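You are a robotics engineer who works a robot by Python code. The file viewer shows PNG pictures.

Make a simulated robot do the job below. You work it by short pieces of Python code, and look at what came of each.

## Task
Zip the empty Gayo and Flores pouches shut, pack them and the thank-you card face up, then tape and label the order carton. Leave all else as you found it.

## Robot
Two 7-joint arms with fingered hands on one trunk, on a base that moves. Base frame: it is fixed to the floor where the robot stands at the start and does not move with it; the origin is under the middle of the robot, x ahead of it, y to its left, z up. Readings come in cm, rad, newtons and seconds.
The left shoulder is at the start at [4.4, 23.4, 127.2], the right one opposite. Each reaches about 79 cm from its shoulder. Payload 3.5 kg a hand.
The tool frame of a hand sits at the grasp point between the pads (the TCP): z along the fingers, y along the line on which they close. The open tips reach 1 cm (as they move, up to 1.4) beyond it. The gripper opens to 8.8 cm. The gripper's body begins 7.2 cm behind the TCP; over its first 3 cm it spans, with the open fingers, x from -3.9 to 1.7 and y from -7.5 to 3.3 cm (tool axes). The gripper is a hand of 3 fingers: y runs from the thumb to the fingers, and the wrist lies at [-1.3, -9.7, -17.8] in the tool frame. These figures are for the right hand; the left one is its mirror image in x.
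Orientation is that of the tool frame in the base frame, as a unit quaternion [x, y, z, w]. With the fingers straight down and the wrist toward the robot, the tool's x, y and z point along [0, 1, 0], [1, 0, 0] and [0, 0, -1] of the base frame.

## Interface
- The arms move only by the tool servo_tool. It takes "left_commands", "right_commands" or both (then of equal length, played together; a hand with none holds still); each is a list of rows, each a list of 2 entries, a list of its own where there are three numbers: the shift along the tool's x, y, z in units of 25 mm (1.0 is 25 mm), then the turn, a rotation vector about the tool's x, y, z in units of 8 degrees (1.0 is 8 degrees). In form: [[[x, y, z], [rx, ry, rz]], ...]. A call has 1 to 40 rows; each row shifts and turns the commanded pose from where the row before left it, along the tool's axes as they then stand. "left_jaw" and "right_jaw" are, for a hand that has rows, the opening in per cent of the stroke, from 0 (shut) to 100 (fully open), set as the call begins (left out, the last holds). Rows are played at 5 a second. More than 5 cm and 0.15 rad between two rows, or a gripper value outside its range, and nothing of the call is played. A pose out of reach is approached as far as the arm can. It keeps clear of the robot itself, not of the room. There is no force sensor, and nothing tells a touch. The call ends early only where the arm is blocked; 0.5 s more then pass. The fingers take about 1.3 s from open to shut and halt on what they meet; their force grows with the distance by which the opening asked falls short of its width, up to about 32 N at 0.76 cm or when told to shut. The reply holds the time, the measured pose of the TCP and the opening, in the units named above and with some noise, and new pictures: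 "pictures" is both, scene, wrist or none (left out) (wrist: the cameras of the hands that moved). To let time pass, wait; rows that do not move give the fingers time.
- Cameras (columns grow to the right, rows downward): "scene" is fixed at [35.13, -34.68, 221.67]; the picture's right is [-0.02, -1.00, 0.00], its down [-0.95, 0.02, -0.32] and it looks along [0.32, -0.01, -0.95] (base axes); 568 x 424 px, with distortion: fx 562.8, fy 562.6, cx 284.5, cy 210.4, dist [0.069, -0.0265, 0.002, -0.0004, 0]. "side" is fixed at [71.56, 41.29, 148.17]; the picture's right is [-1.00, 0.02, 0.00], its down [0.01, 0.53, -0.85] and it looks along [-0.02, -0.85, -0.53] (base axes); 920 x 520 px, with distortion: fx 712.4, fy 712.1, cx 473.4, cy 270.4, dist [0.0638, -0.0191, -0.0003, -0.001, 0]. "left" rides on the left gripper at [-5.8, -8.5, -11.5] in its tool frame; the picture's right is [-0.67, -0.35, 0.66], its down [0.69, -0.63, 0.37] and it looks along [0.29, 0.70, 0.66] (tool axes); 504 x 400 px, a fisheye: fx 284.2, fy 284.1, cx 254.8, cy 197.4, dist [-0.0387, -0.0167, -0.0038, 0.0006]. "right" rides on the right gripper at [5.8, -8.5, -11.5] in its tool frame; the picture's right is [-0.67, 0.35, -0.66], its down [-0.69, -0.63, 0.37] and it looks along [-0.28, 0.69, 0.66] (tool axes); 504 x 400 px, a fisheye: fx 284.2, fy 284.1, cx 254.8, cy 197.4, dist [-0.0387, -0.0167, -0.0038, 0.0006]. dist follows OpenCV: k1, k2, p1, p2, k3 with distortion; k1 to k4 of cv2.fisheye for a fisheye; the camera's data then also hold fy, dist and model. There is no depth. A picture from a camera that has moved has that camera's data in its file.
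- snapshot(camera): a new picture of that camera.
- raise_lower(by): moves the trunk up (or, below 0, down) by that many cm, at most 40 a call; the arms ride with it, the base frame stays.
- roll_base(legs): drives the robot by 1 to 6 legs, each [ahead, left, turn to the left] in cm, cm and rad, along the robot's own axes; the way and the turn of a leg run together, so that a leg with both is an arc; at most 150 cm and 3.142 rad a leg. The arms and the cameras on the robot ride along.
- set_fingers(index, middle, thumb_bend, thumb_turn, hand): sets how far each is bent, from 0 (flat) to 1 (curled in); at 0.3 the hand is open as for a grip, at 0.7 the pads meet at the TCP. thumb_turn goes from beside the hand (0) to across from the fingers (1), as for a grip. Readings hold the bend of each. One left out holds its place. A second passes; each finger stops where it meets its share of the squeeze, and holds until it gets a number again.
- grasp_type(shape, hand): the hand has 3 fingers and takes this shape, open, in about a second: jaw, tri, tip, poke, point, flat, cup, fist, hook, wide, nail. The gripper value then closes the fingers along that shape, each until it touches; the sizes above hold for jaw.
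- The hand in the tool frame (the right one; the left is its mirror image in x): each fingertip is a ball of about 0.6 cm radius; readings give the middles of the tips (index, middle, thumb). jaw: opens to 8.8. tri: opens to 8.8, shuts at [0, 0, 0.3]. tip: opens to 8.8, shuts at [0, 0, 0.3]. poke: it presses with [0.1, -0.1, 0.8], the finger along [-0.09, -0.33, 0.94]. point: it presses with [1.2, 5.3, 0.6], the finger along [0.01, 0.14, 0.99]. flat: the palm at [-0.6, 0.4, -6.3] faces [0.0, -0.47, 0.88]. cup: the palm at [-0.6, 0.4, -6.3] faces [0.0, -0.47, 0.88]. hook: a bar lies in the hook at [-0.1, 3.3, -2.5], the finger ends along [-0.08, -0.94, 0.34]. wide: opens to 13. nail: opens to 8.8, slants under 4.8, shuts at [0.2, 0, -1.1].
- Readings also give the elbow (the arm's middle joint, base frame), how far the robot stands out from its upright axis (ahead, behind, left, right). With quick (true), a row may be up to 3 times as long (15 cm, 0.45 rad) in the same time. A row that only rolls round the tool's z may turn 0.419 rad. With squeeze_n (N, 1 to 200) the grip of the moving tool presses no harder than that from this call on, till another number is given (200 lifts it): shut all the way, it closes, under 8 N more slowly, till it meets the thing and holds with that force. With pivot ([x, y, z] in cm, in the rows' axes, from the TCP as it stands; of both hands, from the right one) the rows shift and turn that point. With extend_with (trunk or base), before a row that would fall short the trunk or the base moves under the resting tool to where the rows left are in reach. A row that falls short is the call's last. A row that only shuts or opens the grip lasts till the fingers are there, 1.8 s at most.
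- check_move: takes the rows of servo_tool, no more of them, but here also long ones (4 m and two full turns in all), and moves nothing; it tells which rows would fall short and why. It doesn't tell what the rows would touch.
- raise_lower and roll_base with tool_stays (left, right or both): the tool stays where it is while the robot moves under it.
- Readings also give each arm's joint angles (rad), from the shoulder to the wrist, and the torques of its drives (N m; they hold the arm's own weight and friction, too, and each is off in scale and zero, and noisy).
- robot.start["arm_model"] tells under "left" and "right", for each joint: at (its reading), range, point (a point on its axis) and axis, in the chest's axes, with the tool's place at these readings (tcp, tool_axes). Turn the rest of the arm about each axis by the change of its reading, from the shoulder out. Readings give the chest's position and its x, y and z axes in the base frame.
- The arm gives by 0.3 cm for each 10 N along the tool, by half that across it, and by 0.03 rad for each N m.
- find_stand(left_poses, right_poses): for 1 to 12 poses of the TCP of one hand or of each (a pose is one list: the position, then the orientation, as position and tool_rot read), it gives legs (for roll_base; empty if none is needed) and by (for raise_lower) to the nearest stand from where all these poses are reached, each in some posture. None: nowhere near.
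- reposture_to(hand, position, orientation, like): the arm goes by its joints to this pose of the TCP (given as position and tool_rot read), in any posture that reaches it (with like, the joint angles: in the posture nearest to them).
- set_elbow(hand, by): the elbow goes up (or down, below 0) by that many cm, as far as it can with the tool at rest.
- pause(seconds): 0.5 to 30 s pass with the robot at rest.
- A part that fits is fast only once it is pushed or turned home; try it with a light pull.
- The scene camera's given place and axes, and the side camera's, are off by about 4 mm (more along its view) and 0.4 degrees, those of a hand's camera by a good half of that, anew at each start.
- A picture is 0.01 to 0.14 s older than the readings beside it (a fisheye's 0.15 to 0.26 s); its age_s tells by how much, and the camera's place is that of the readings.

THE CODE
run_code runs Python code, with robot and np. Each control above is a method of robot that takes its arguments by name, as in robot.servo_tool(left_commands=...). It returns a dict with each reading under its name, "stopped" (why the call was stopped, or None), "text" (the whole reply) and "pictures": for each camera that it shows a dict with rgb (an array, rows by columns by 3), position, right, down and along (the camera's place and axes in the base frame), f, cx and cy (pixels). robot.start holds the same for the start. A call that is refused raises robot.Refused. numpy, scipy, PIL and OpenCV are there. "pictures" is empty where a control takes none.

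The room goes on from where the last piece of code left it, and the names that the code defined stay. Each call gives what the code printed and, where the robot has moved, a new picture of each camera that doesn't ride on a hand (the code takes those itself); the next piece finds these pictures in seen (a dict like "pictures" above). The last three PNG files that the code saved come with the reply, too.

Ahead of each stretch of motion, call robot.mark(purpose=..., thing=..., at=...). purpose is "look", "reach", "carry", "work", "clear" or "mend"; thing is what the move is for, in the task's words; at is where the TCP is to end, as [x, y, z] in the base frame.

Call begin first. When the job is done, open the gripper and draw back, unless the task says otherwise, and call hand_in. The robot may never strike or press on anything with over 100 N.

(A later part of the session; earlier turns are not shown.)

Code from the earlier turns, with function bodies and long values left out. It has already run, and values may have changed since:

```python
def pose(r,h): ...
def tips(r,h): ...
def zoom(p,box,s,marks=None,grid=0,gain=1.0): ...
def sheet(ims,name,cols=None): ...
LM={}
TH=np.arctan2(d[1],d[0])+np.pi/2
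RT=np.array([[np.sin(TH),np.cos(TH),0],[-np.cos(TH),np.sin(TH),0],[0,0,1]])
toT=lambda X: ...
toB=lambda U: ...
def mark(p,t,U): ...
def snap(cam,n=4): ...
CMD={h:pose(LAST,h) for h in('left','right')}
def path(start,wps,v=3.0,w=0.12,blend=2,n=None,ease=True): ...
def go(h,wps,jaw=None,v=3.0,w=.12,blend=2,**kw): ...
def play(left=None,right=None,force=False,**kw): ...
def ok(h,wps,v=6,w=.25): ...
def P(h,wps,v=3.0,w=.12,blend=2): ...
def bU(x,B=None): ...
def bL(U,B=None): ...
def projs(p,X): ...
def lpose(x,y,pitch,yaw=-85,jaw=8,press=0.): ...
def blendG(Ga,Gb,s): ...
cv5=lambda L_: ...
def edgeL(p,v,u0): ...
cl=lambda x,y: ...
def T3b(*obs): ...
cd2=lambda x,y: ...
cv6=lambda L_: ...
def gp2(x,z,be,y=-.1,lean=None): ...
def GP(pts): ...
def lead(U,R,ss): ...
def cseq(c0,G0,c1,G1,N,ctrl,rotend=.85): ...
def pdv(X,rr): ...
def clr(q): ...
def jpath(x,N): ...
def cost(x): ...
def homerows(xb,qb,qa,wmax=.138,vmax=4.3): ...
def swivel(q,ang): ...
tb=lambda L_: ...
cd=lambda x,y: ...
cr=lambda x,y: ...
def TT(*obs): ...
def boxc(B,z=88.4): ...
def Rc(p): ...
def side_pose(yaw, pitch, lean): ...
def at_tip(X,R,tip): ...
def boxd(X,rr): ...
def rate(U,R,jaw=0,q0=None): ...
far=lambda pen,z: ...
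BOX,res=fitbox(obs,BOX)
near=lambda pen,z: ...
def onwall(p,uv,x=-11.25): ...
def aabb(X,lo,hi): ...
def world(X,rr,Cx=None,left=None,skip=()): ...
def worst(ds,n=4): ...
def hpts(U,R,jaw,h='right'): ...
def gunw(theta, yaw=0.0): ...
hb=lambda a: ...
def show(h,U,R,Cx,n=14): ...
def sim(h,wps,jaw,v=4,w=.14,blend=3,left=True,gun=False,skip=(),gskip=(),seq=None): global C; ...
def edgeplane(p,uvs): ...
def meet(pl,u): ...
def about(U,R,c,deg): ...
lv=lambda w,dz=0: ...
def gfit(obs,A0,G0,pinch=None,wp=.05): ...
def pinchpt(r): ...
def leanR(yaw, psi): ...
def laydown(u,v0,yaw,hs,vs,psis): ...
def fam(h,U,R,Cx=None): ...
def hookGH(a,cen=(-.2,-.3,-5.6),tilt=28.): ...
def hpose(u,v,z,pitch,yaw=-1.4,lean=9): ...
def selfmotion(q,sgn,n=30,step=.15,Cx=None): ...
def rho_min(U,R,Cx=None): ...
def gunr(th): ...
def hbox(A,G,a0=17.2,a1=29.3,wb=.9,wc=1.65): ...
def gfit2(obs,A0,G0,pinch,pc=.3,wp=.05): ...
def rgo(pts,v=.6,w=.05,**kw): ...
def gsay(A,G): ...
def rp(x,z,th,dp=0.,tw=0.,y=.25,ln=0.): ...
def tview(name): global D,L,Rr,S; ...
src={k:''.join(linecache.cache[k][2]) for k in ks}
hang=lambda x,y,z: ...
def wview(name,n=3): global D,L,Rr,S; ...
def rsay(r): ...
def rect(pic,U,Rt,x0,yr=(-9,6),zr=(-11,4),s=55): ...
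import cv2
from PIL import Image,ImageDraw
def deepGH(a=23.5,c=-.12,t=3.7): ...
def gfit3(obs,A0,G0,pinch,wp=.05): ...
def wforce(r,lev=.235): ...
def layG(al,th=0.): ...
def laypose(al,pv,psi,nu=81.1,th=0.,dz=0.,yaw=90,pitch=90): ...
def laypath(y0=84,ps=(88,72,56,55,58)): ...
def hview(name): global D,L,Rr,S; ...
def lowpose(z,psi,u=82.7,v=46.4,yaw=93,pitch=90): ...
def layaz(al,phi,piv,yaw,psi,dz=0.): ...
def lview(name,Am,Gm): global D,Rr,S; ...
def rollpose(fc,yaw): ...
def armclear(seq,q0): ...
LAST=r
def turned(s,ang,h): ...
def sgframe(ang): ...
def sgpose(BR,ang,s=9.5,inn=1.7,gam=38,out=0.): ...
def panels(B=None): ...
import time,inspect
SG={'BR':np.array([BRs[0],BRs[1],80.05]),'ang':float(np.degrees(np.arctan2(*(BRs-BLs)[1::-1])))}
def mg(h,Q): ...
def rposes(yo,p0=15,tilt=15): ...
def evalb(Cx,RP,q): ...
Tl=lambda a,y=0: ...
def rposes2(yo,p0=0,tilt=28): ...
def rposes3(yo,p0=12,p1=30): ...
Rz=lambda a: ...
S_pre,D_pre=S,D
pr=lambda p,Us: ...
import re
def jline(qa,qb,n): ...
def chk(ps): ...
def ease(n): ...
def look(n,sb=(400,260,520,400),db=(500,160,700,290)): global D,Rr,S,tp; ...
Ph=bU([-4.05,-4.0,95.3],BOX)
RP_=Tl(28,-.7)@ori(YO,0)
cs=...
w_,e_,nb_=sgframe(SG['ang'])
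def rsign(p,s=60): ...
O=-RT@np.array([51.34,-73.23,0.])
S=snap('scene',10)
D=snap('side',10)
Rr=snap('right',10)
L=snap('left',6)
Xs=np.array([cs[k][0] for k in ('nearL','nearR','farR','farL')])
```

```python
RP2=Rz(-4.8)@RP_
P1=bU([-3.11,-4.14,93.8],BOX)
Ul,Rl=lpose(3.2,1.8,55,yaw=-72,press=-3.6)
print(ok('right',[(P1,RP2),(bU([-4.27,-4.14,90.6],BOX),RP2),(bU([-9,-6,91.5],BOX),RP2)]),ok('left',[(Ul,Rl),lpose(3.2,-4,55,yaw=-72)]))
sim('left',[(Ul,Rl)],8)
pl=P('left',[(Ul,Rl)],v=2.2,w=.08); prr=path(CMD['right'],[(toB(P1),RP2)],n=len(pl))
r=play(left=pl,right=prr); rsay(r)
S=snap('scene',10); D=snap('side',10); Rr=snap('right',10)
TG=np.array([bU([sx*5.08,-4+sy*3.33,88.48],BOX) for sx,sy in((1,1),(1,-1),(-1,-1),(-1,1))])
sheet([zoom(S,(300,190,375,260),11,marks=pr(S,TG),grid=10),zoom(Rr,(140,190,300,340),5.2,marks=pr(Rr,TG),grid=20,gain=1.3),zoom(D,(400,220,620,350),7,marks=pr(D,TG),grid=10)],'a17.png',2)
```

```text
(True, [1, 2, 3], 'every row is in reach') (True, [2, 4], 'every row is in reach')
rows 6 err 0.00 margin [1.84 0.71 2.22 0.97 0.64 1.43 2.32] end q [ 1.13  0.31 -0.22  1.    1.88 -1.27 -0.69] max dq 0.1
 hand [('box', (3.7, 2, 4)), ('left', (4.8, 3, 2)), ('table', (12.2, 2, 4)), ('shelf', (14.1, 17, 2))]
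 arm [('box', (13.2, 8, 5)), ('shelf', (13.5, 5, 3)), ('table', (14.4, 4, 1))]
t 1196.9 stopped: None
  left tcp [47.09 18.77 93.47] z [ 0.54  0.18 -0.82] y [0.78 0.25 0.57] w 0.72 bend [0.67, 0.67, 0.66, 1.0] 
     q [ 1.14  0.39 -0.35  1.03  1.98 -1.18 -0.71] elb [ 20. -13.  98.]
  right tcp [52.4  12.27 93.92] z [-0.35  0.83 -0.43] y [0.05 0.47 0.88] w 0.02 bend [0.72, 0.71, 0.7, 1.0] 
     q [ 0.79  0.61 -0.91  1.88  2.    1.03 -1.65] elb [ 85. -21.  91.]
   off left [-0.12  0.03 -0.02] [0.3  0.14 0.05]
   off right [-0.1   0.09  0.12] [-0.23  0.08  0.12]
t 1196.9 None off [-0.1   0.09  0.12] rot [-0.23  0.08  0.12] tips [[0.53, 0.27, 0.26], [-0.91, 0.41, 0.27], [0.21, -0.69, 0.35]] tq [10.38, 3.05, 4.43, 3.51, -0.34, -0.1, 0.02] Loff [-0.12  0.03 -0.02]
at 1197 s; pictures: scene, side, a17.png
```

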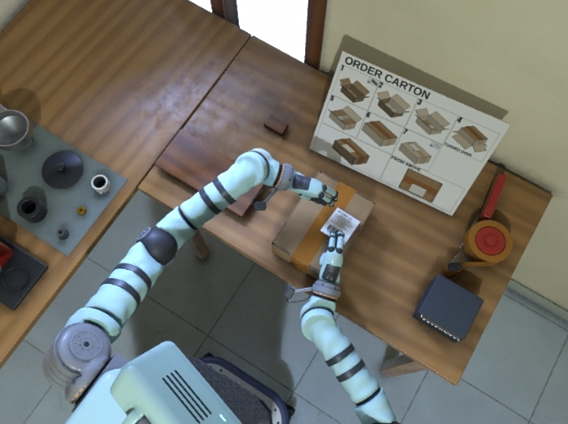

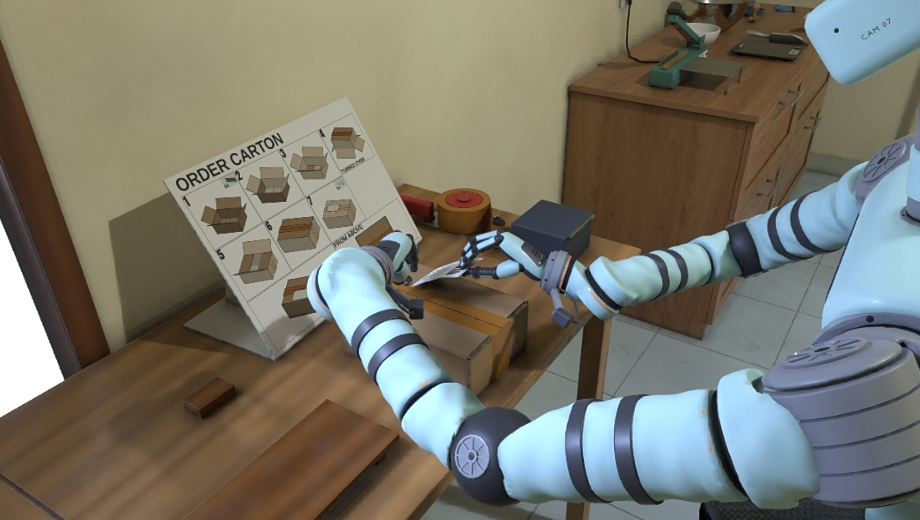

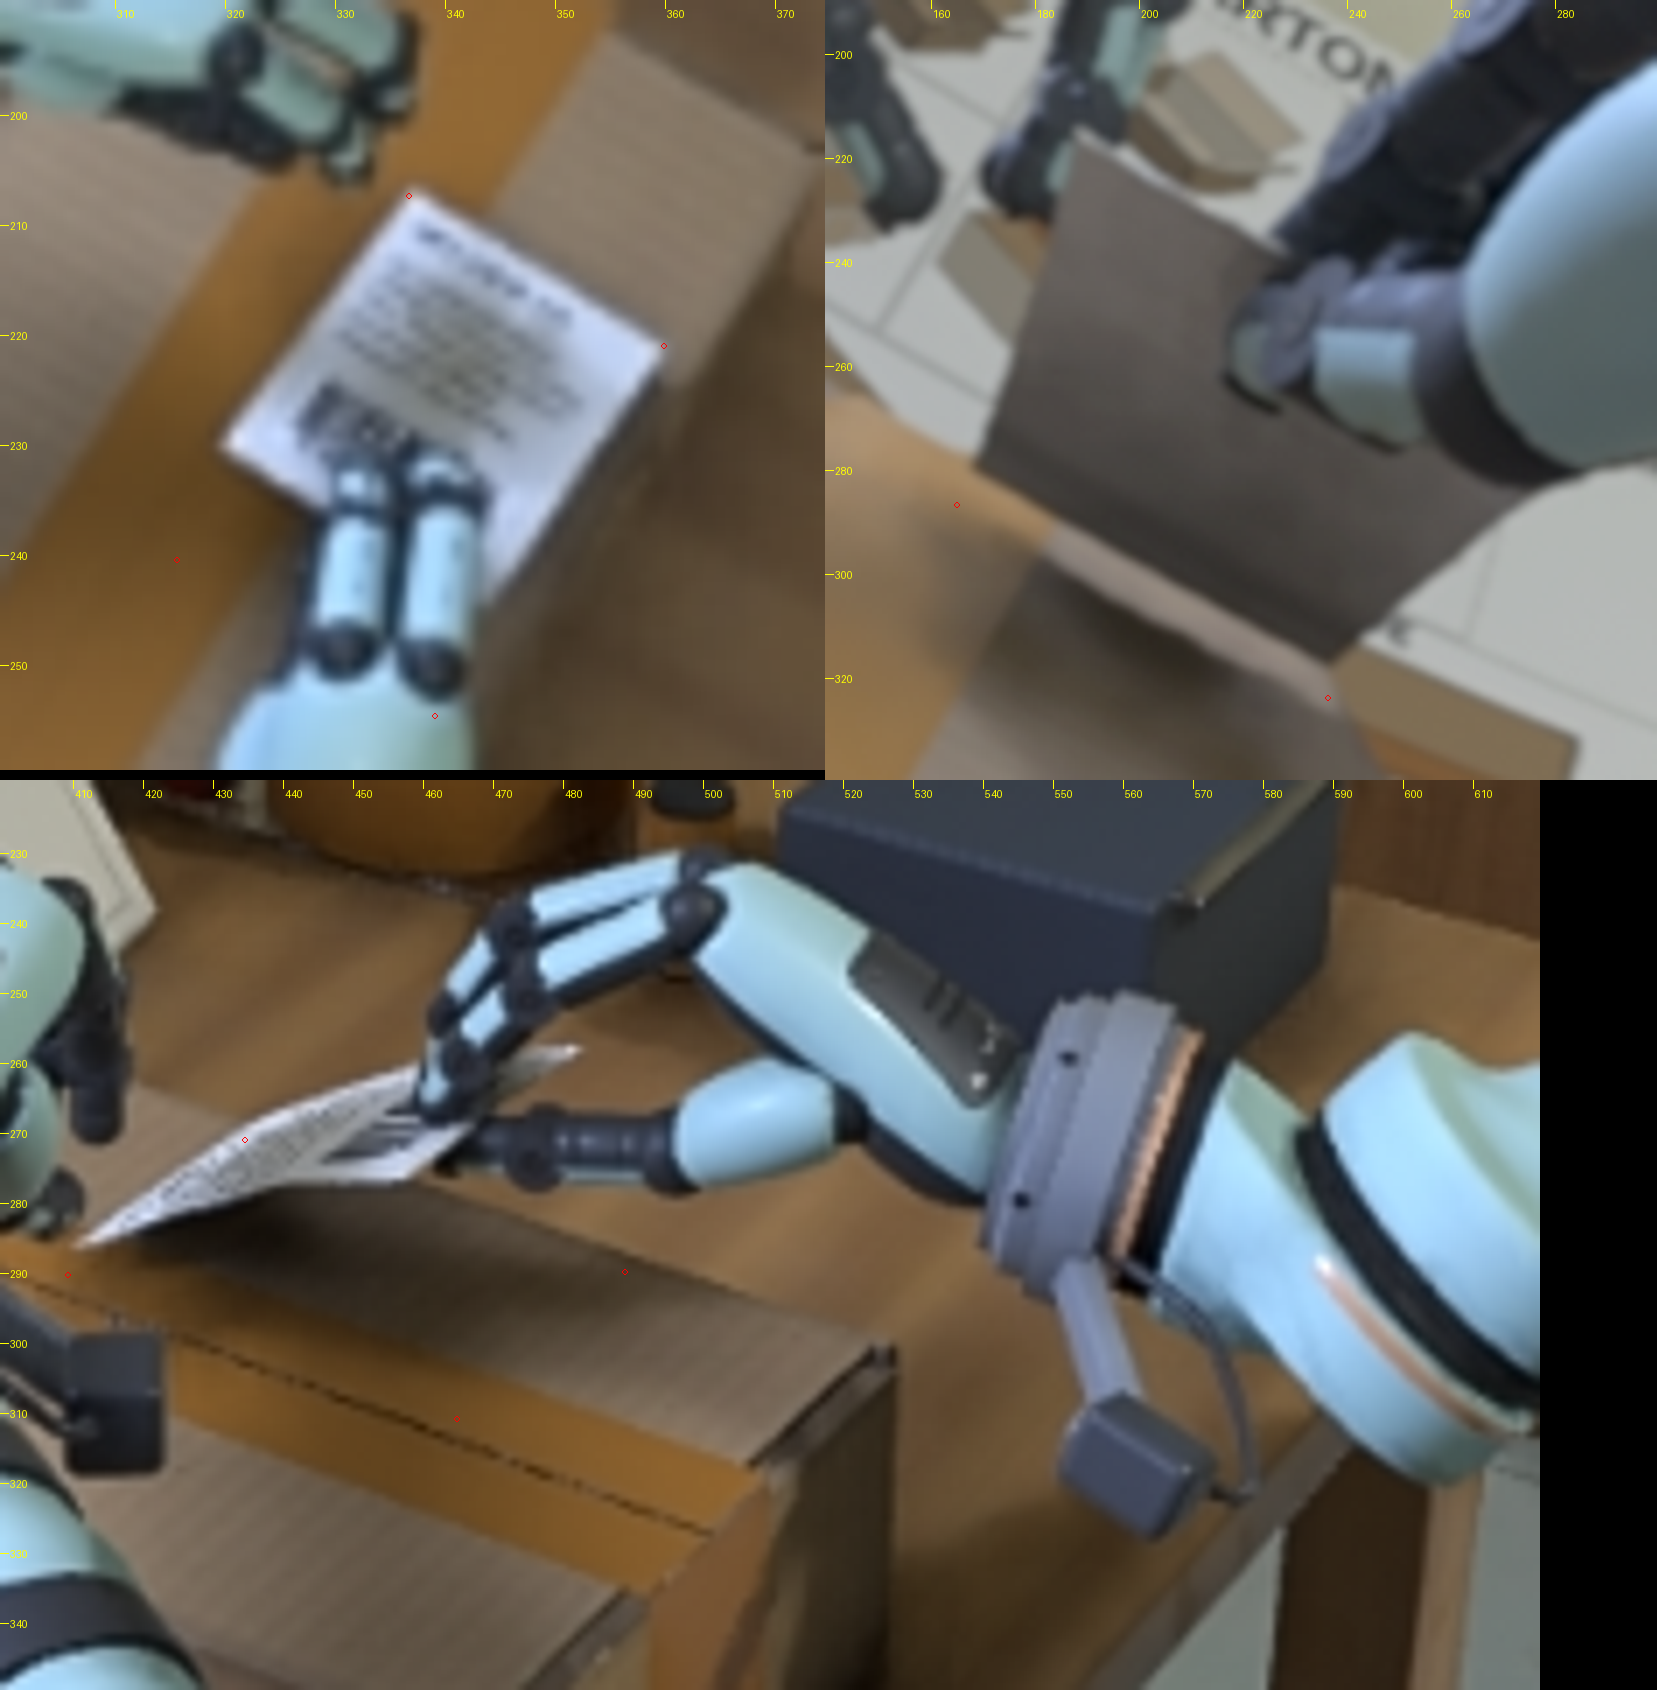

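```python
wps=[(bU([-3.08,-4.1,93.15],BOX),RP2),(bU([-3.7,-4.1,91.85],BOX),RP2),(bU([-4.12,-4.1,90.6],BOX),RP2)]
r=go('right',wps,v=.6,blend=1.5); rsay(r)
def look2(n):
    global S,D,Rr
    S=snap('scene',8); D=snap('side',8); Rr=snap('right',6)
    sheet([zoom(S,(295,190,375,270),10,marks=pr(S,TG),grid=10),zoom(Rr,(120,170,320,340),4.7,marks=pr(Rr,TG),grid=20,gain=1.3),zoom(D,(390,230,610,350),7.5,marks=pr(D,TG),grid=10)],n,2)
look2('a18.png')
```

```text
t 1198.8 stopped: None
  right tcp [52.48 11.28 90.7 ] z [-0.35  0.83 -0.43] y [0.04 0.47 0.88] w 0.02 bend [0.72, 0.71, 0.7, 1.0] 
     q [ 0.72  0.59 -0.93  1.84  1.89  1.01 -1.57] elb [ 84. -22.  90.]
   off right [0.03 0.11 0.1 ] [-0.23  0.13  0.34]
t 1198.8 None off [0.03 0.11 0.1 ] rot [-0.23  0.13  0.34] tips [[0.53, 0.27, 0.26], [-0.91, 0.41, 0.27], [0.21, -0.69, 0.35]] tq [9.77, 2.53, 4.54, 3.63, -0.3, -0.08, 0.04] Loff [-0.13  0.02 -0.01]
at 1199 s; pictures: scene, side, a18.png
```

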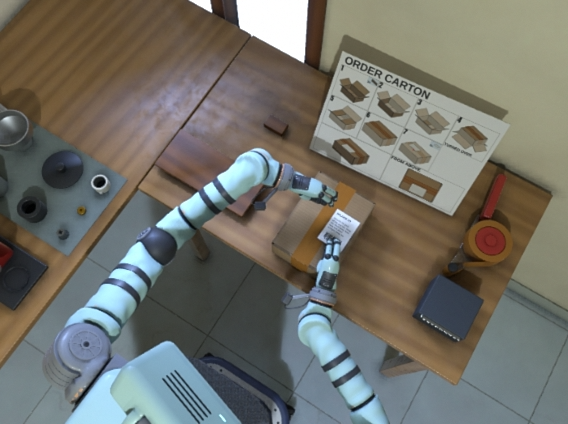

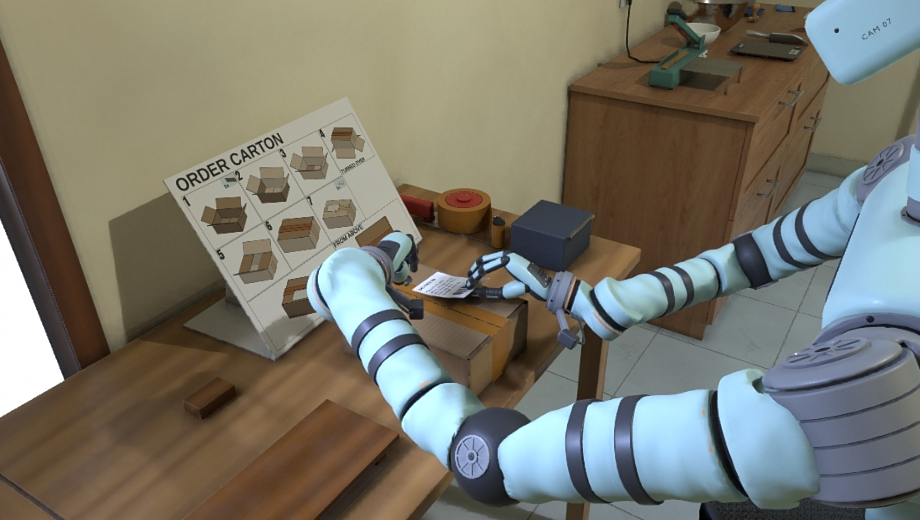

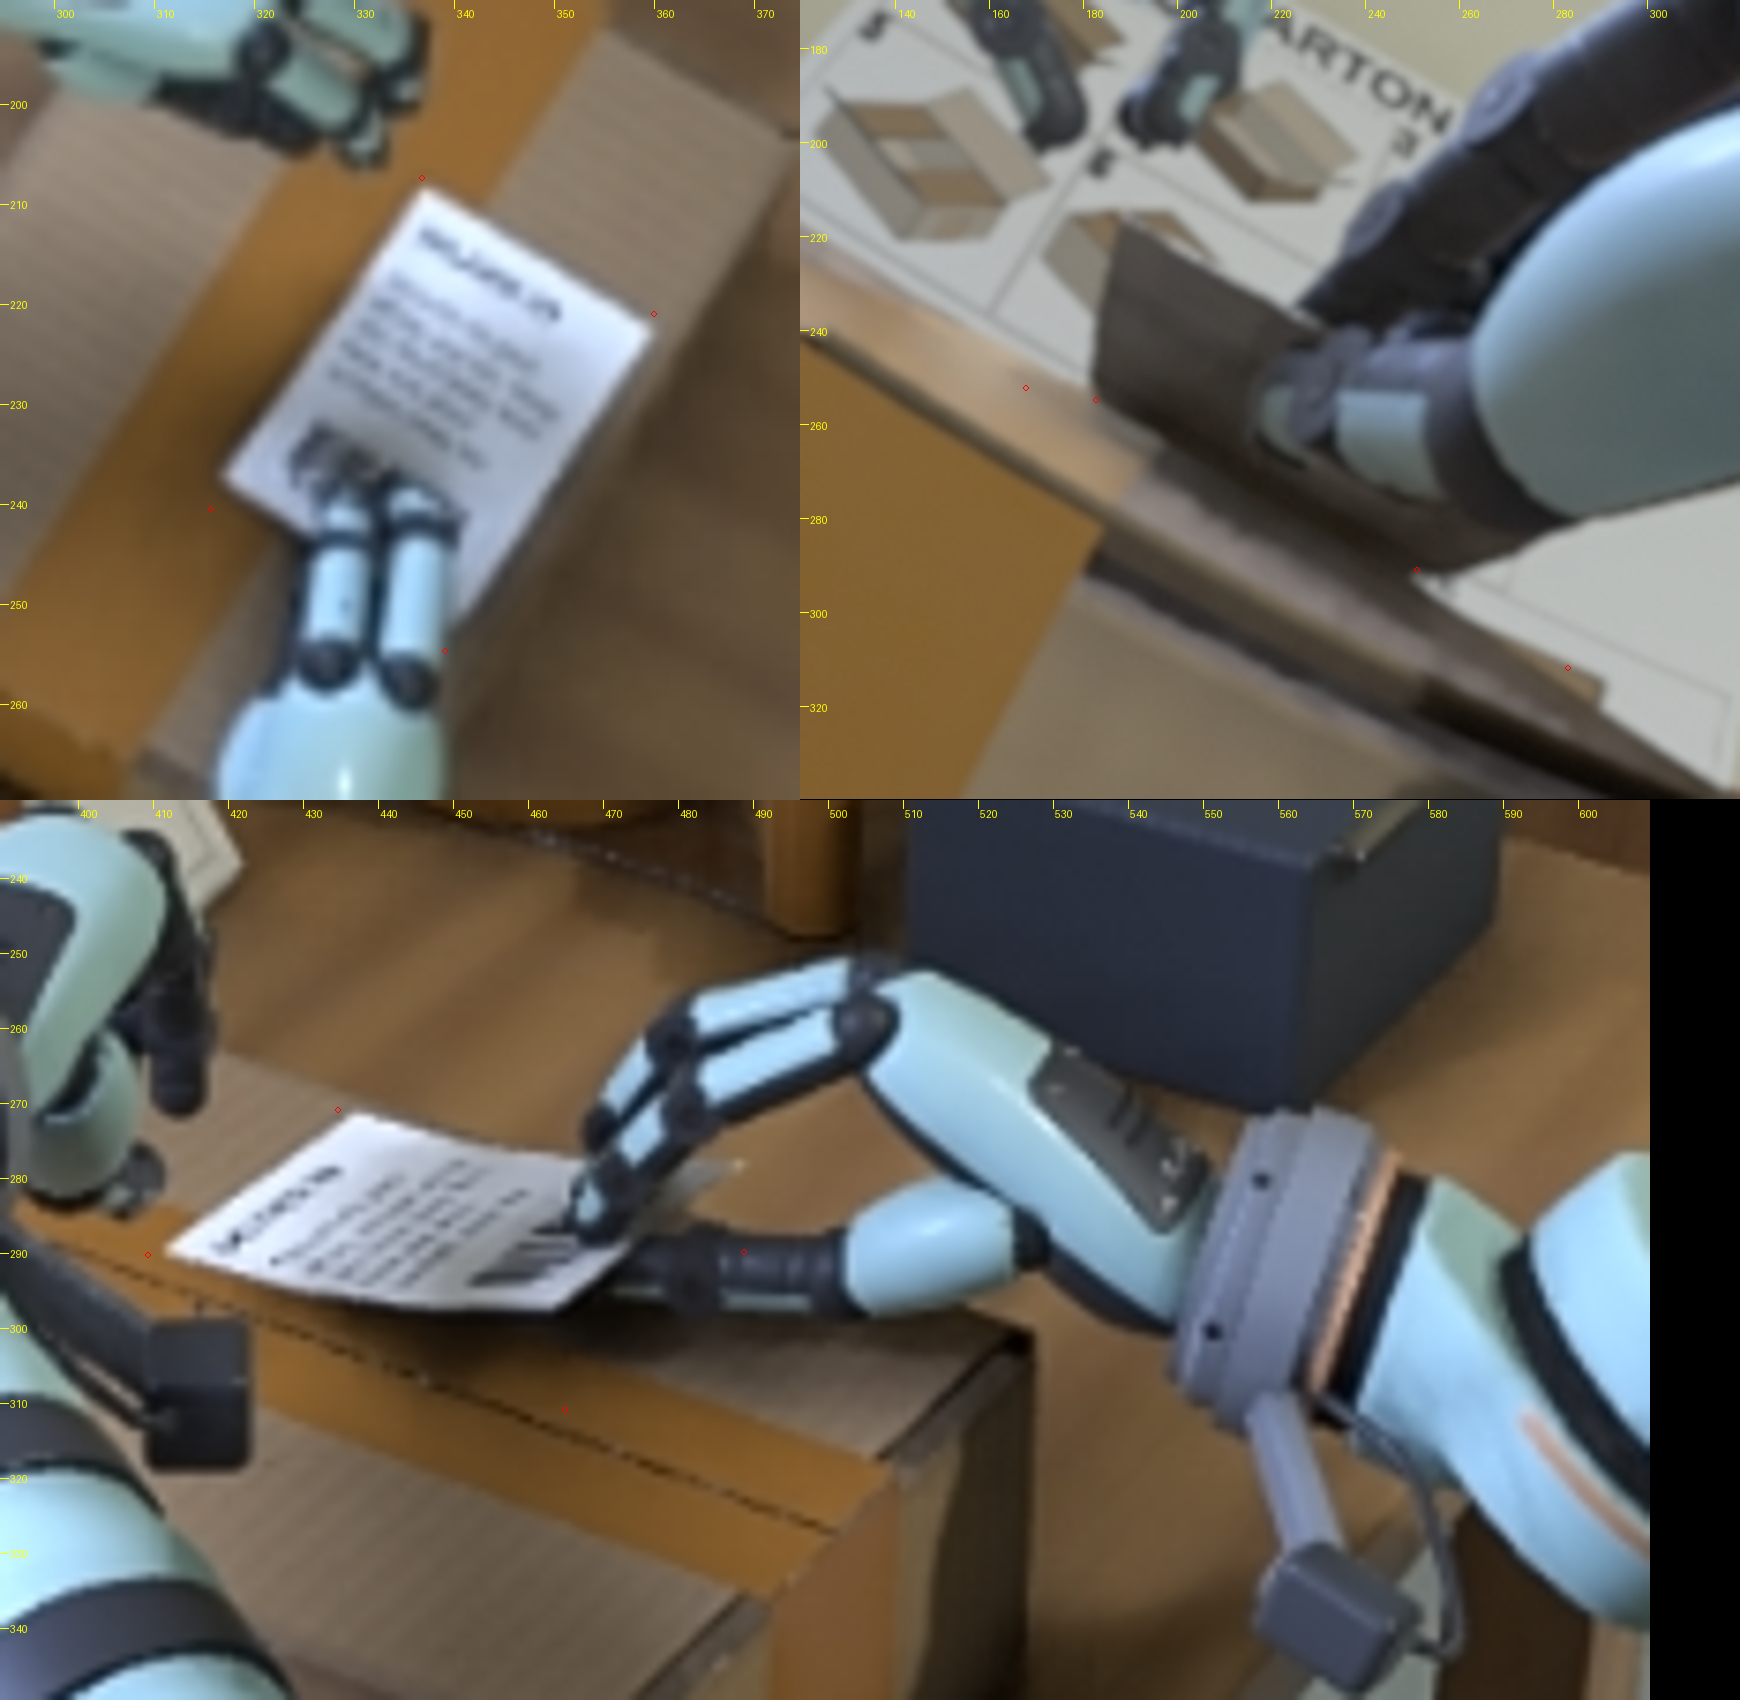

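```python
U1,Rl=lpose(3.6,-3.9,55,yaw=-72,press=-1.0); U2,_=lpose(3.6,-3.9,55,yaw=-72,press=.42)
sim('left',[(U1,Rl),(U2,Rl,.6)],8,v=2)
mark('work','label',U2)
r=go('left',[(U1,Rl),(U2,Rl,.6)],v=2,blend=1.5); rsay(r)
print('left tips local',np.array([bL(toT(x)) for x in tips(r,'left')]).round(2))
look2('a19.png')
```

```text
rows 9 err 0.00 margin [1.79 0.57 2.21 0.78 0.89 1.67 2.15] end q [ 1.17  0.17 -0.22  0.81  1.8  -1.16 -0.85] max dq 0.04
 hand [('box', (-0.3, 2, 8)), ('left', (4.8, 10, 6)), ('table', (8.2, 2, 8)), ('shelf', (12.4, 15, 8))]
 arm [('box', (6.7, 8, 8)), ('shelf', (11.4, 6, 8)), ('left', (13.0, 8, 7))]
t 1200.9 stopped: None
  left tcp [52.69 19.   89.82] z [ 0.54  0.18 -0.82] y [0.78 0.25 0.57] w 0.6 bend [0.67, 0.67, 0.67, 1.0] 
     q [ 1.18  0.24 -0.36  0.85  1.91 -1.09 -0.85] elb [ 24. -13.  97.]
   off left [-0.22 -0.08  0.35] [0.35 0.04 0.05]
t 1200.9 None off [0.03 0.1  0.12] rot [-0.23  0.08  0.12] tips [[0.53, 0.27, 0.26], [-0.91, 0.41, 0.27], [0.21, -0.69, 0.35]] tq [10.03, 2.24, 3.94, 3.59, -0.46, -0.18, 0.1] Loff [-0.22 -0.08  0.35]
left tips local [[ 3.52 -5.31 90.13]
 [ 4.82 -4.77 90.05]
 [ 3.63 -3.91 89.28]]
at 1201 s; pictures: scene, side, a19.png
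```

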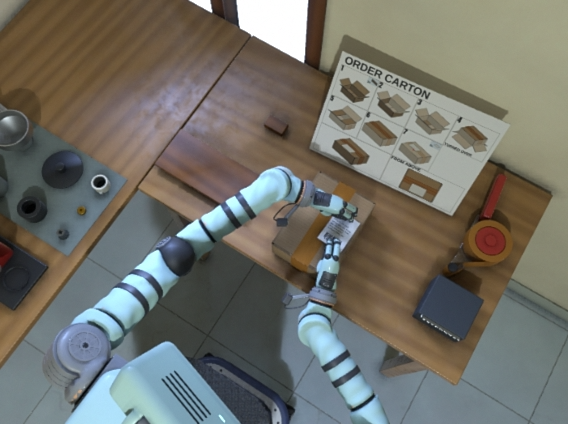

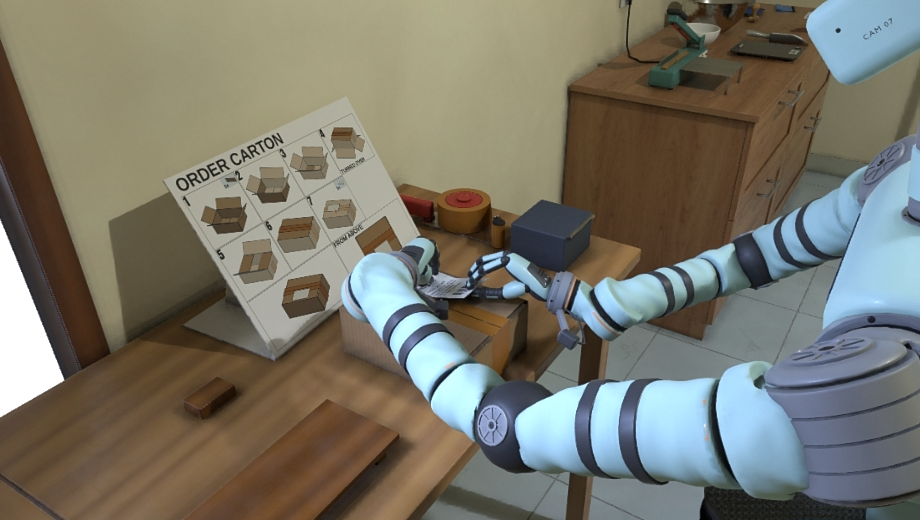

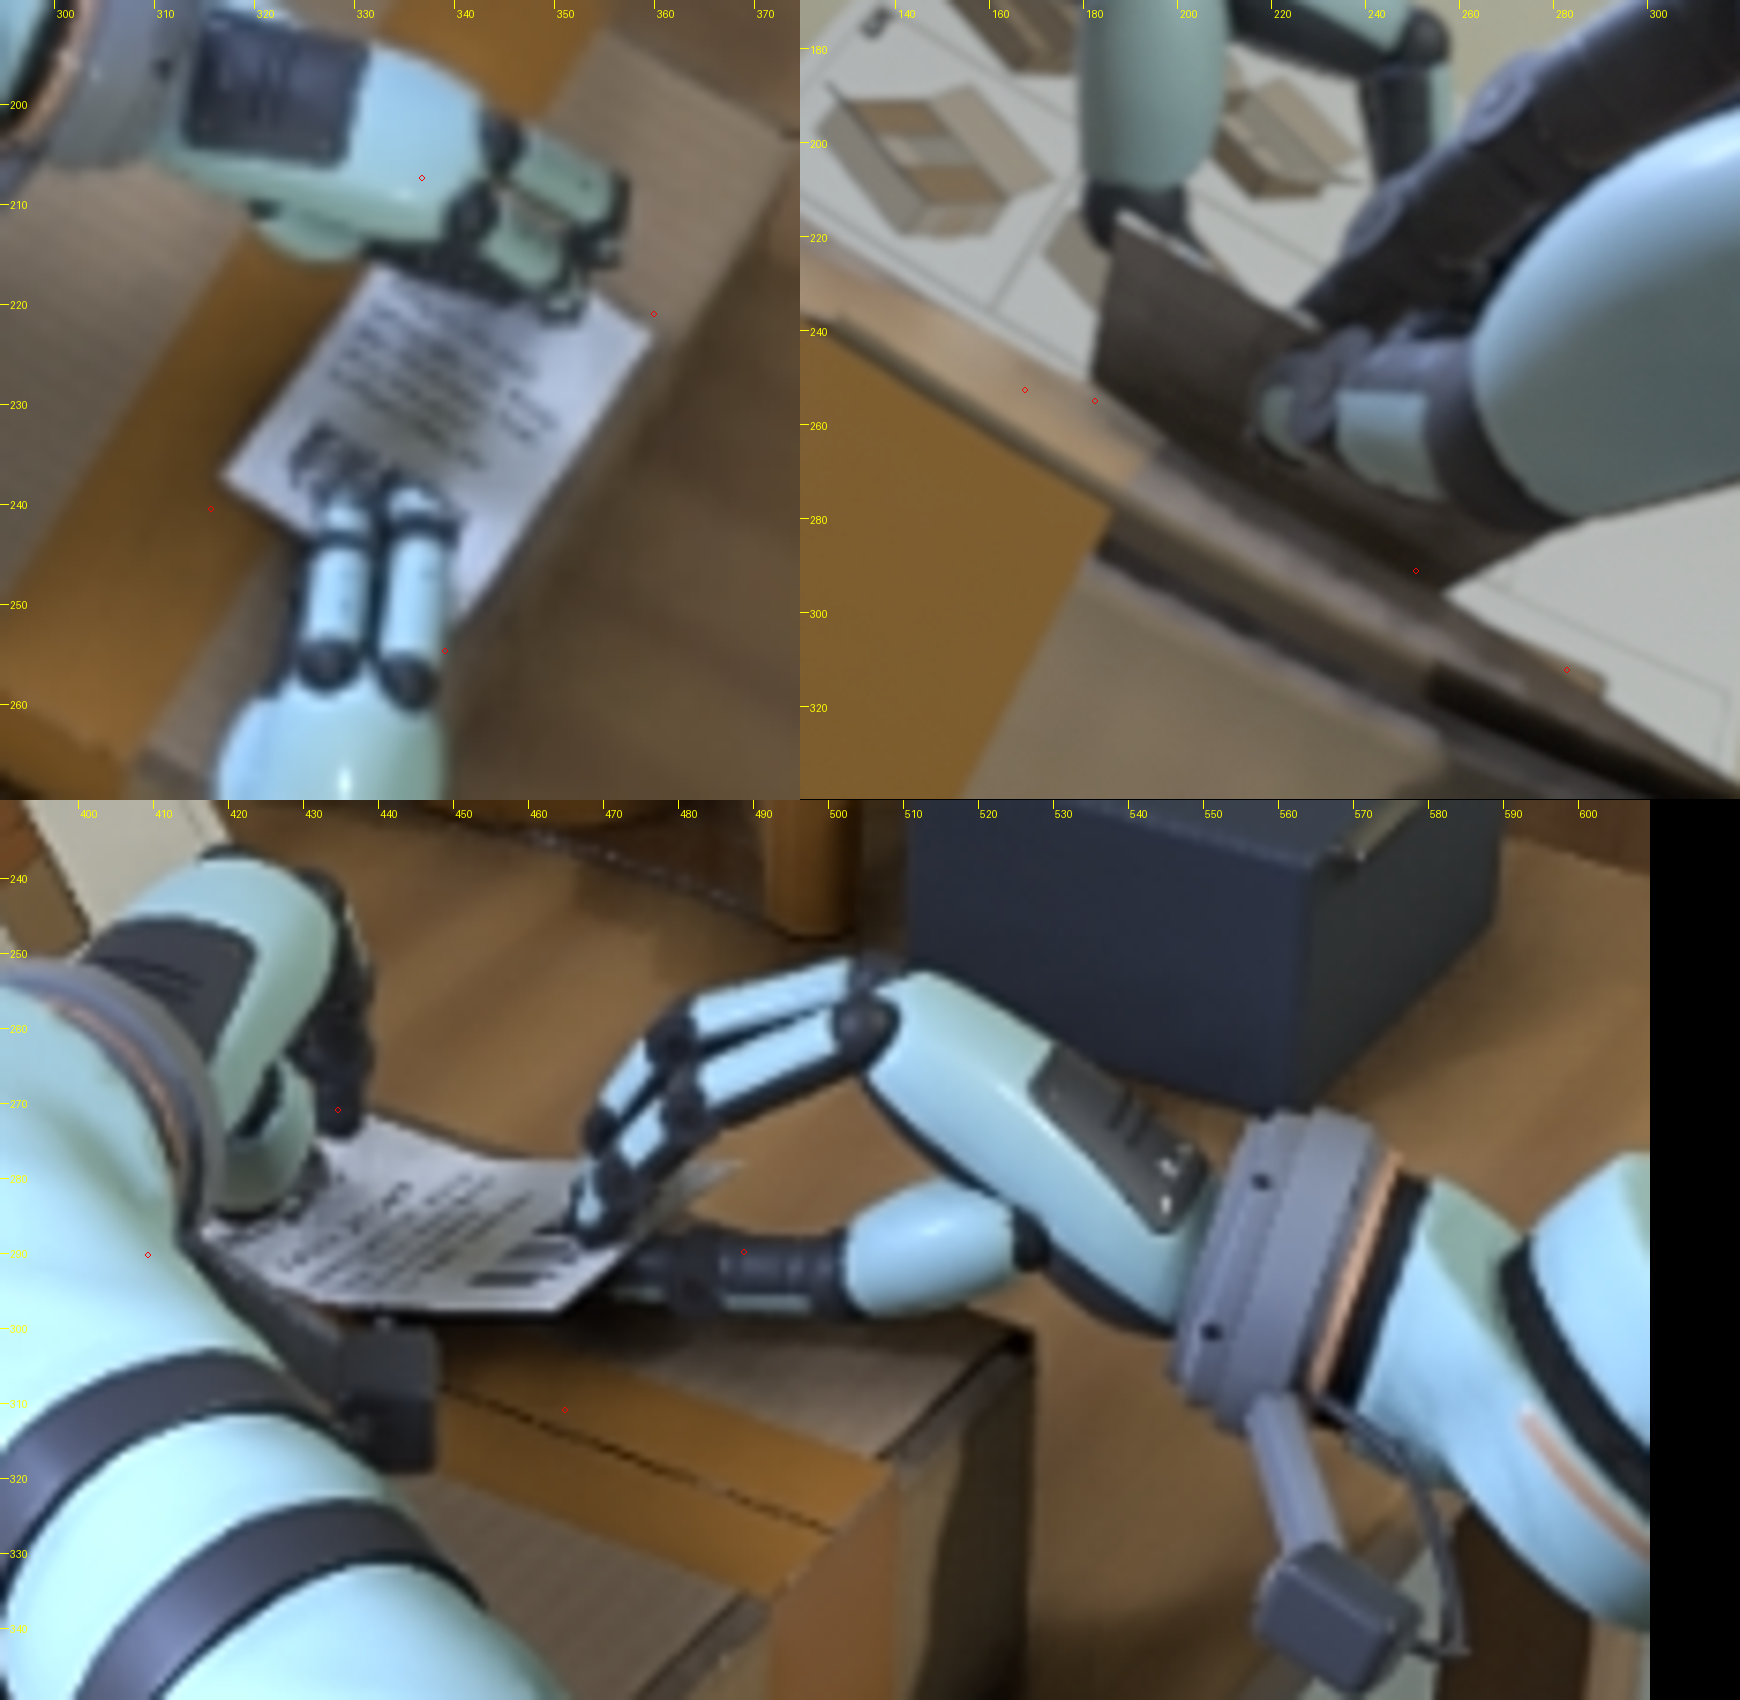

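```python
Uc=toT(CMD['right'][0])
mark('clear','label',Uc+[.6,-3.4,1.2])
r=play(right=[(toB(Uc+[0,0,.12]),RP2)]*3,rj=8); rsay(r)
r=go('right',[(Uc+[.4,-2.6,.25],RP2),(Uc+[.6,-3.6,1.2],RP2)],v=.9,blend=1.5); rsay(r)
look2('a20.png')
```

```text
t 1202.0 stopped: None
  right tcp [52.45 11.19 90.86] z [-0.35  0.83 -0.43] y [0.04 0.47 0.88] w 0.93 bend [0.71, 0.67, 0.67, 1.0] 
     q [ 0.73  0.59 -0.93  1.84  1.89  1.01 -1.57] elb [ 84. -22.  90.]
   off right [0.01 0.02 0.14] [-0.23  0.13  0.34]
t 1202.0 None off [0.01 0.02 0.14] rot [-0.23  0.13  0.34] tips [[0.57, 0.72, 0.19], [-0.8, 1.01, 0.26], [0.11, -1.41, 0.22]] tq [9.73, 2.25, 3.98, 4.44, -0.4, -0.15, 0.04] Loff [-0.06  0.11  0.37]
t 1204.4 stopped: None
  right tcp [53.05  7.62 91.81] z [-0.34  0.84 -0.43] y [0.05 0.47 0.88] w 1.11 bend [0.66, 0.66, 0.65, 1.0] 
     q [ 0.66  0.62 -0.93  1.99  1.89  1.08 -1.67] elb [ 86. -24.  89.]
   off right [0.01 0.05 0.01] [-0.13  0.1  -0.01]
t 1204.4 None off [0.01 0.05 0.01] rot [-0.13  0.1  -0.01] tips [[0.43, 1.08, 0.26], [-0.86, 1.13, 0.31], [0.1, -1.13, 0.18]] tq [9.26, 2.2, 4.16, 3.93, -0.34, -0.1, 0.04] Loff [ 0.28 -0.07  0.54]
at 1208 s; pictures: scene, side, a20.png
```

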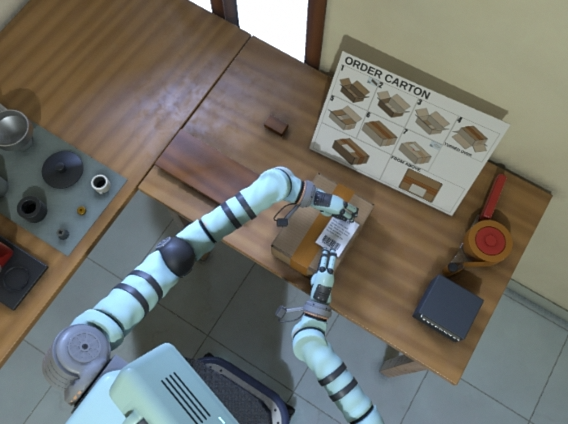

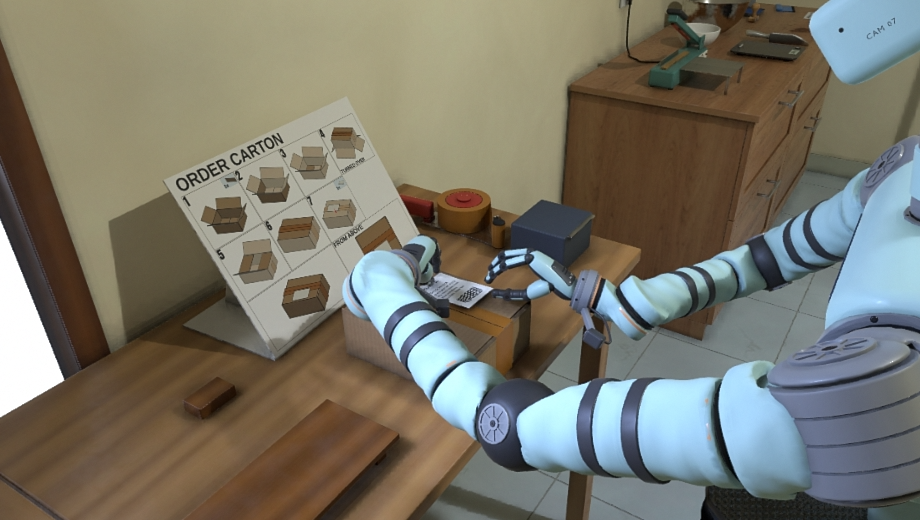

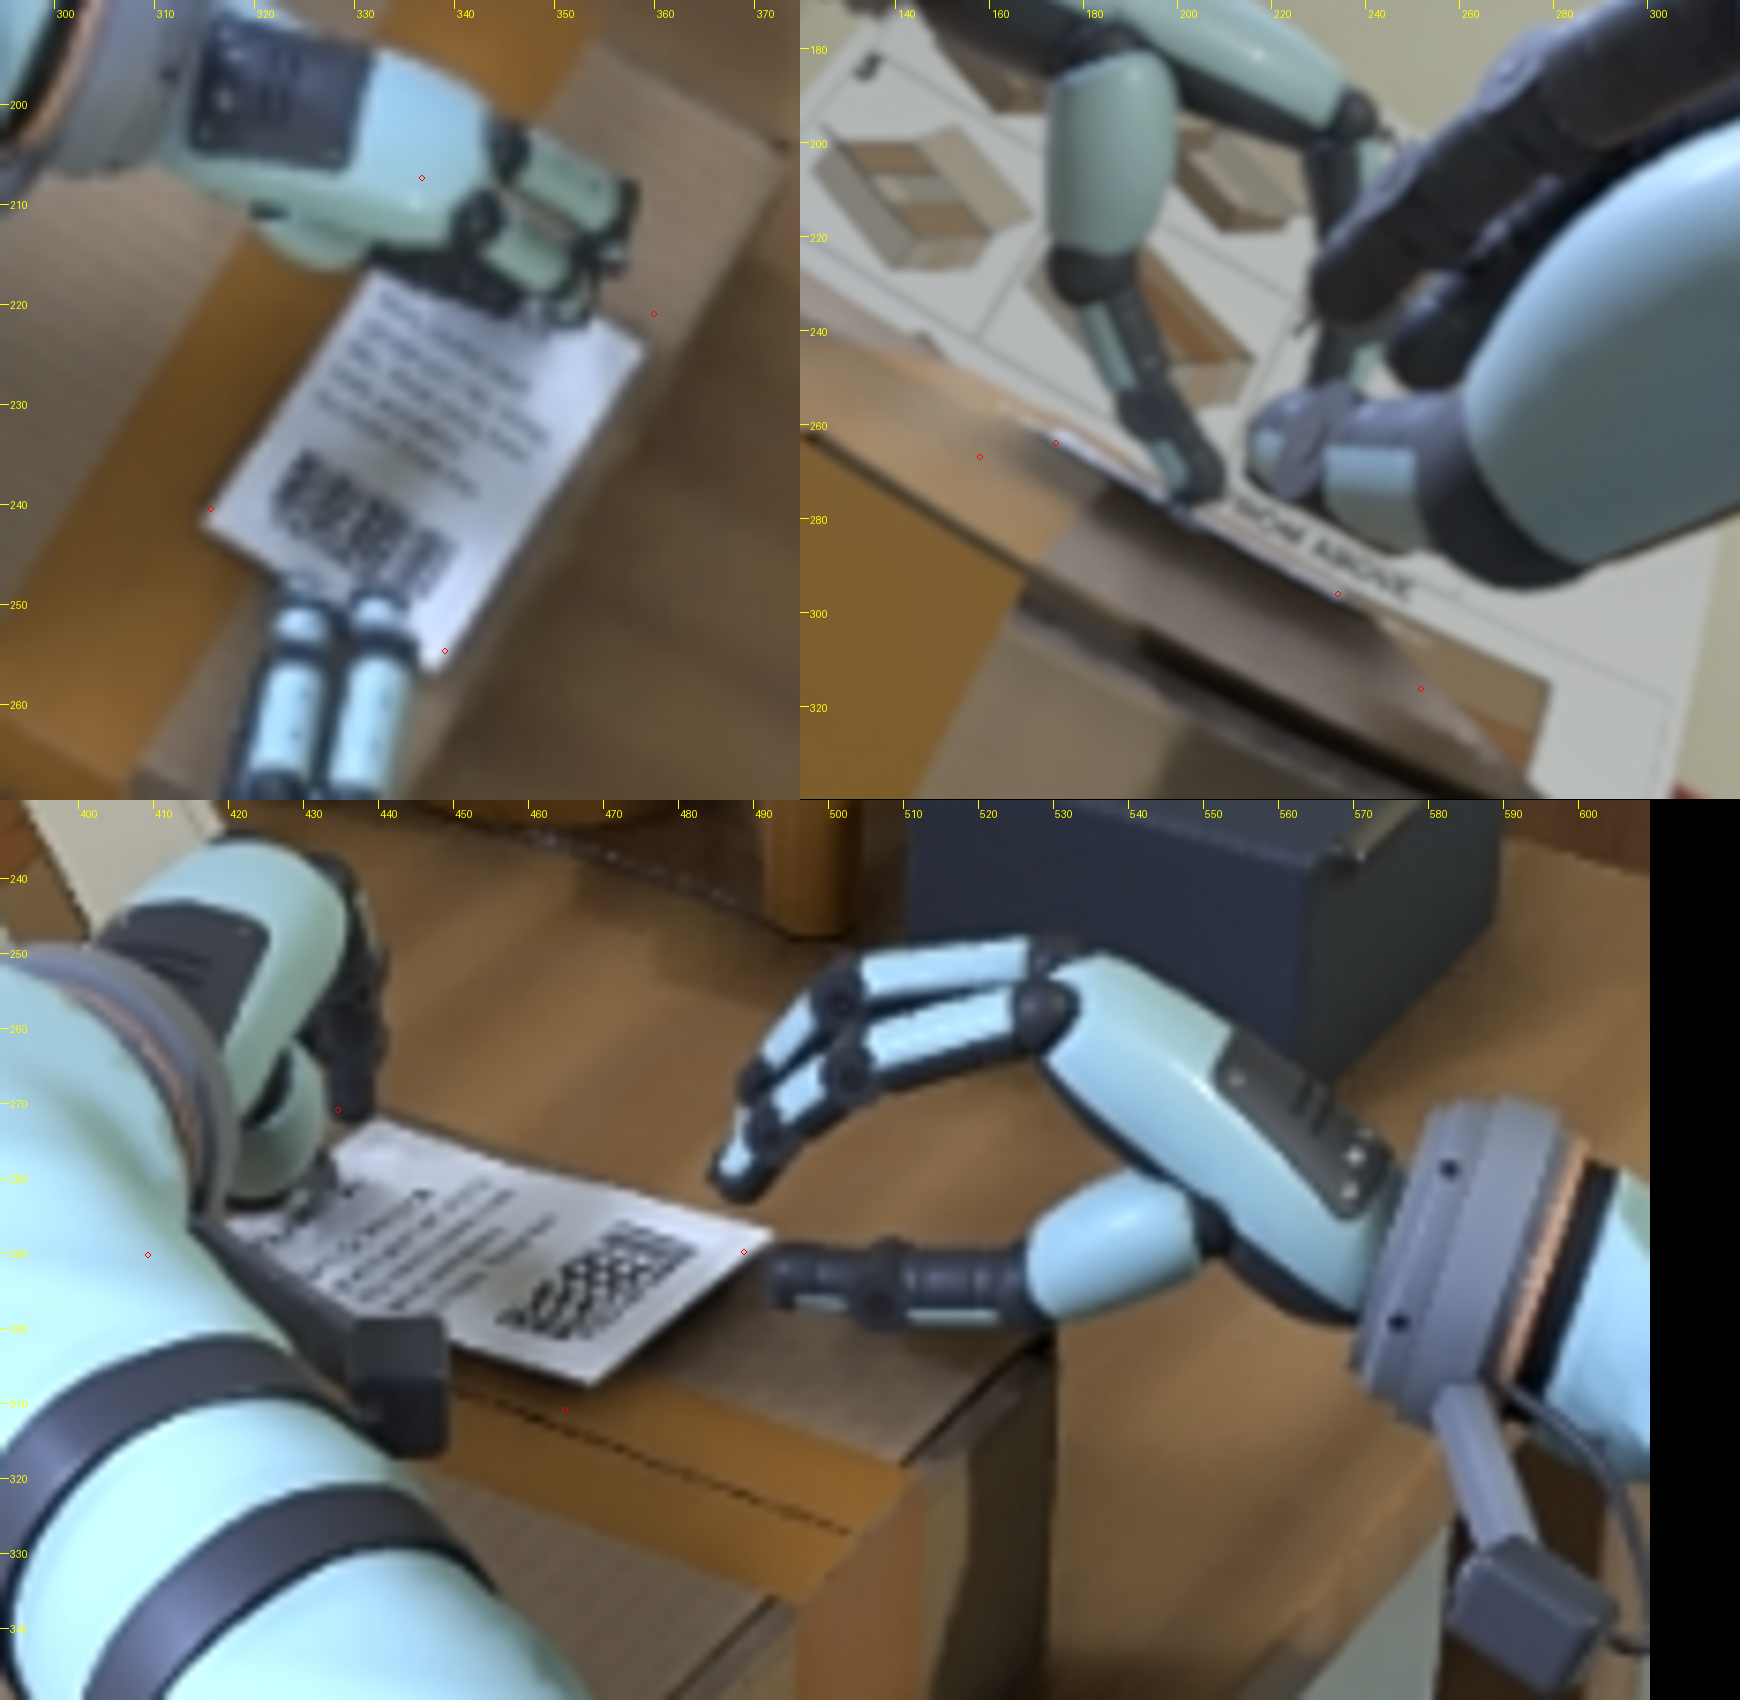

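```python
S=snap('scene',10); D=snap('side',10); bc=boxc(BOX,88.1)
sheet([zoom(S,(262,162,386,292),7,marks=pr(S,bc),grid=10),zoom(D,(420,260,550,410),6.2,marks=pr(D,bc),grid=10)],'a21.png',2)
print(LAST['text'])
```

```text
time_s: 1204.4
left_position: [76.12, -52.12, 90.01]
left_tool_rot: [0.944, -0.128, -0.039, 0.301]
left_width: 0.72
left_shape: jaw
left_bend: [0.67, 0.67, 0.67, 1.0]
left_fingertips: [[-0.52, 0.95, 0.29], [0.88, 0.82, 0.3], [-0.14, -1.0, 0.21]]
left_joint angles: [1.183, 0.236, -0.363, 0.85, 1.911, -1.087, -0.845]
left_joint torques: [9.35, 3.96, -0.47, -0.64, -1.66, -0.63, -0.16]
left_elbow: [65.35, -10.89, 97.57]
right_position: [66.67, -45.76, 91.81]
right_tool_rot: [0.707, 0.462, 0.385, 0.372]
right_width: 1.11
right_shape: wide
right_bend: [0.66, 0.66, 0.65, 1.0]
right_fingertips: [[0.43, 1.08, 0.26], [-0.86, 1.13, 0.31], [0.1, -1.13, 0.18]]
right_joint angles: [0.663, 0.625, -0.927, 1.986, 1.89, 1.077, -1.672]
right_joint torques: [9.26, 2.2, 4.16, 3.93, -0.34, -0.1, 0.04]
right_elbow: [22.44, -55.84, 89.37]
right joints allow a turn about the tool's z of: [1.745, -2.967]
trunk travel left (down, up): [-19.5, 26.0]
robot x, y, heading: [23.95, -11.7, -0.578]
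stands out: [68.6, 26.5, 30.8, 44.6]
chest position: [25.39, -12.97, 111.61]
chest axes: [[0.8238, -0.538, -0.1787], [0.5469, 0.8372, 0.0008], [0.1492, -0.0983, 0.9839]]
at 1213 s; pictures: a21.png
```

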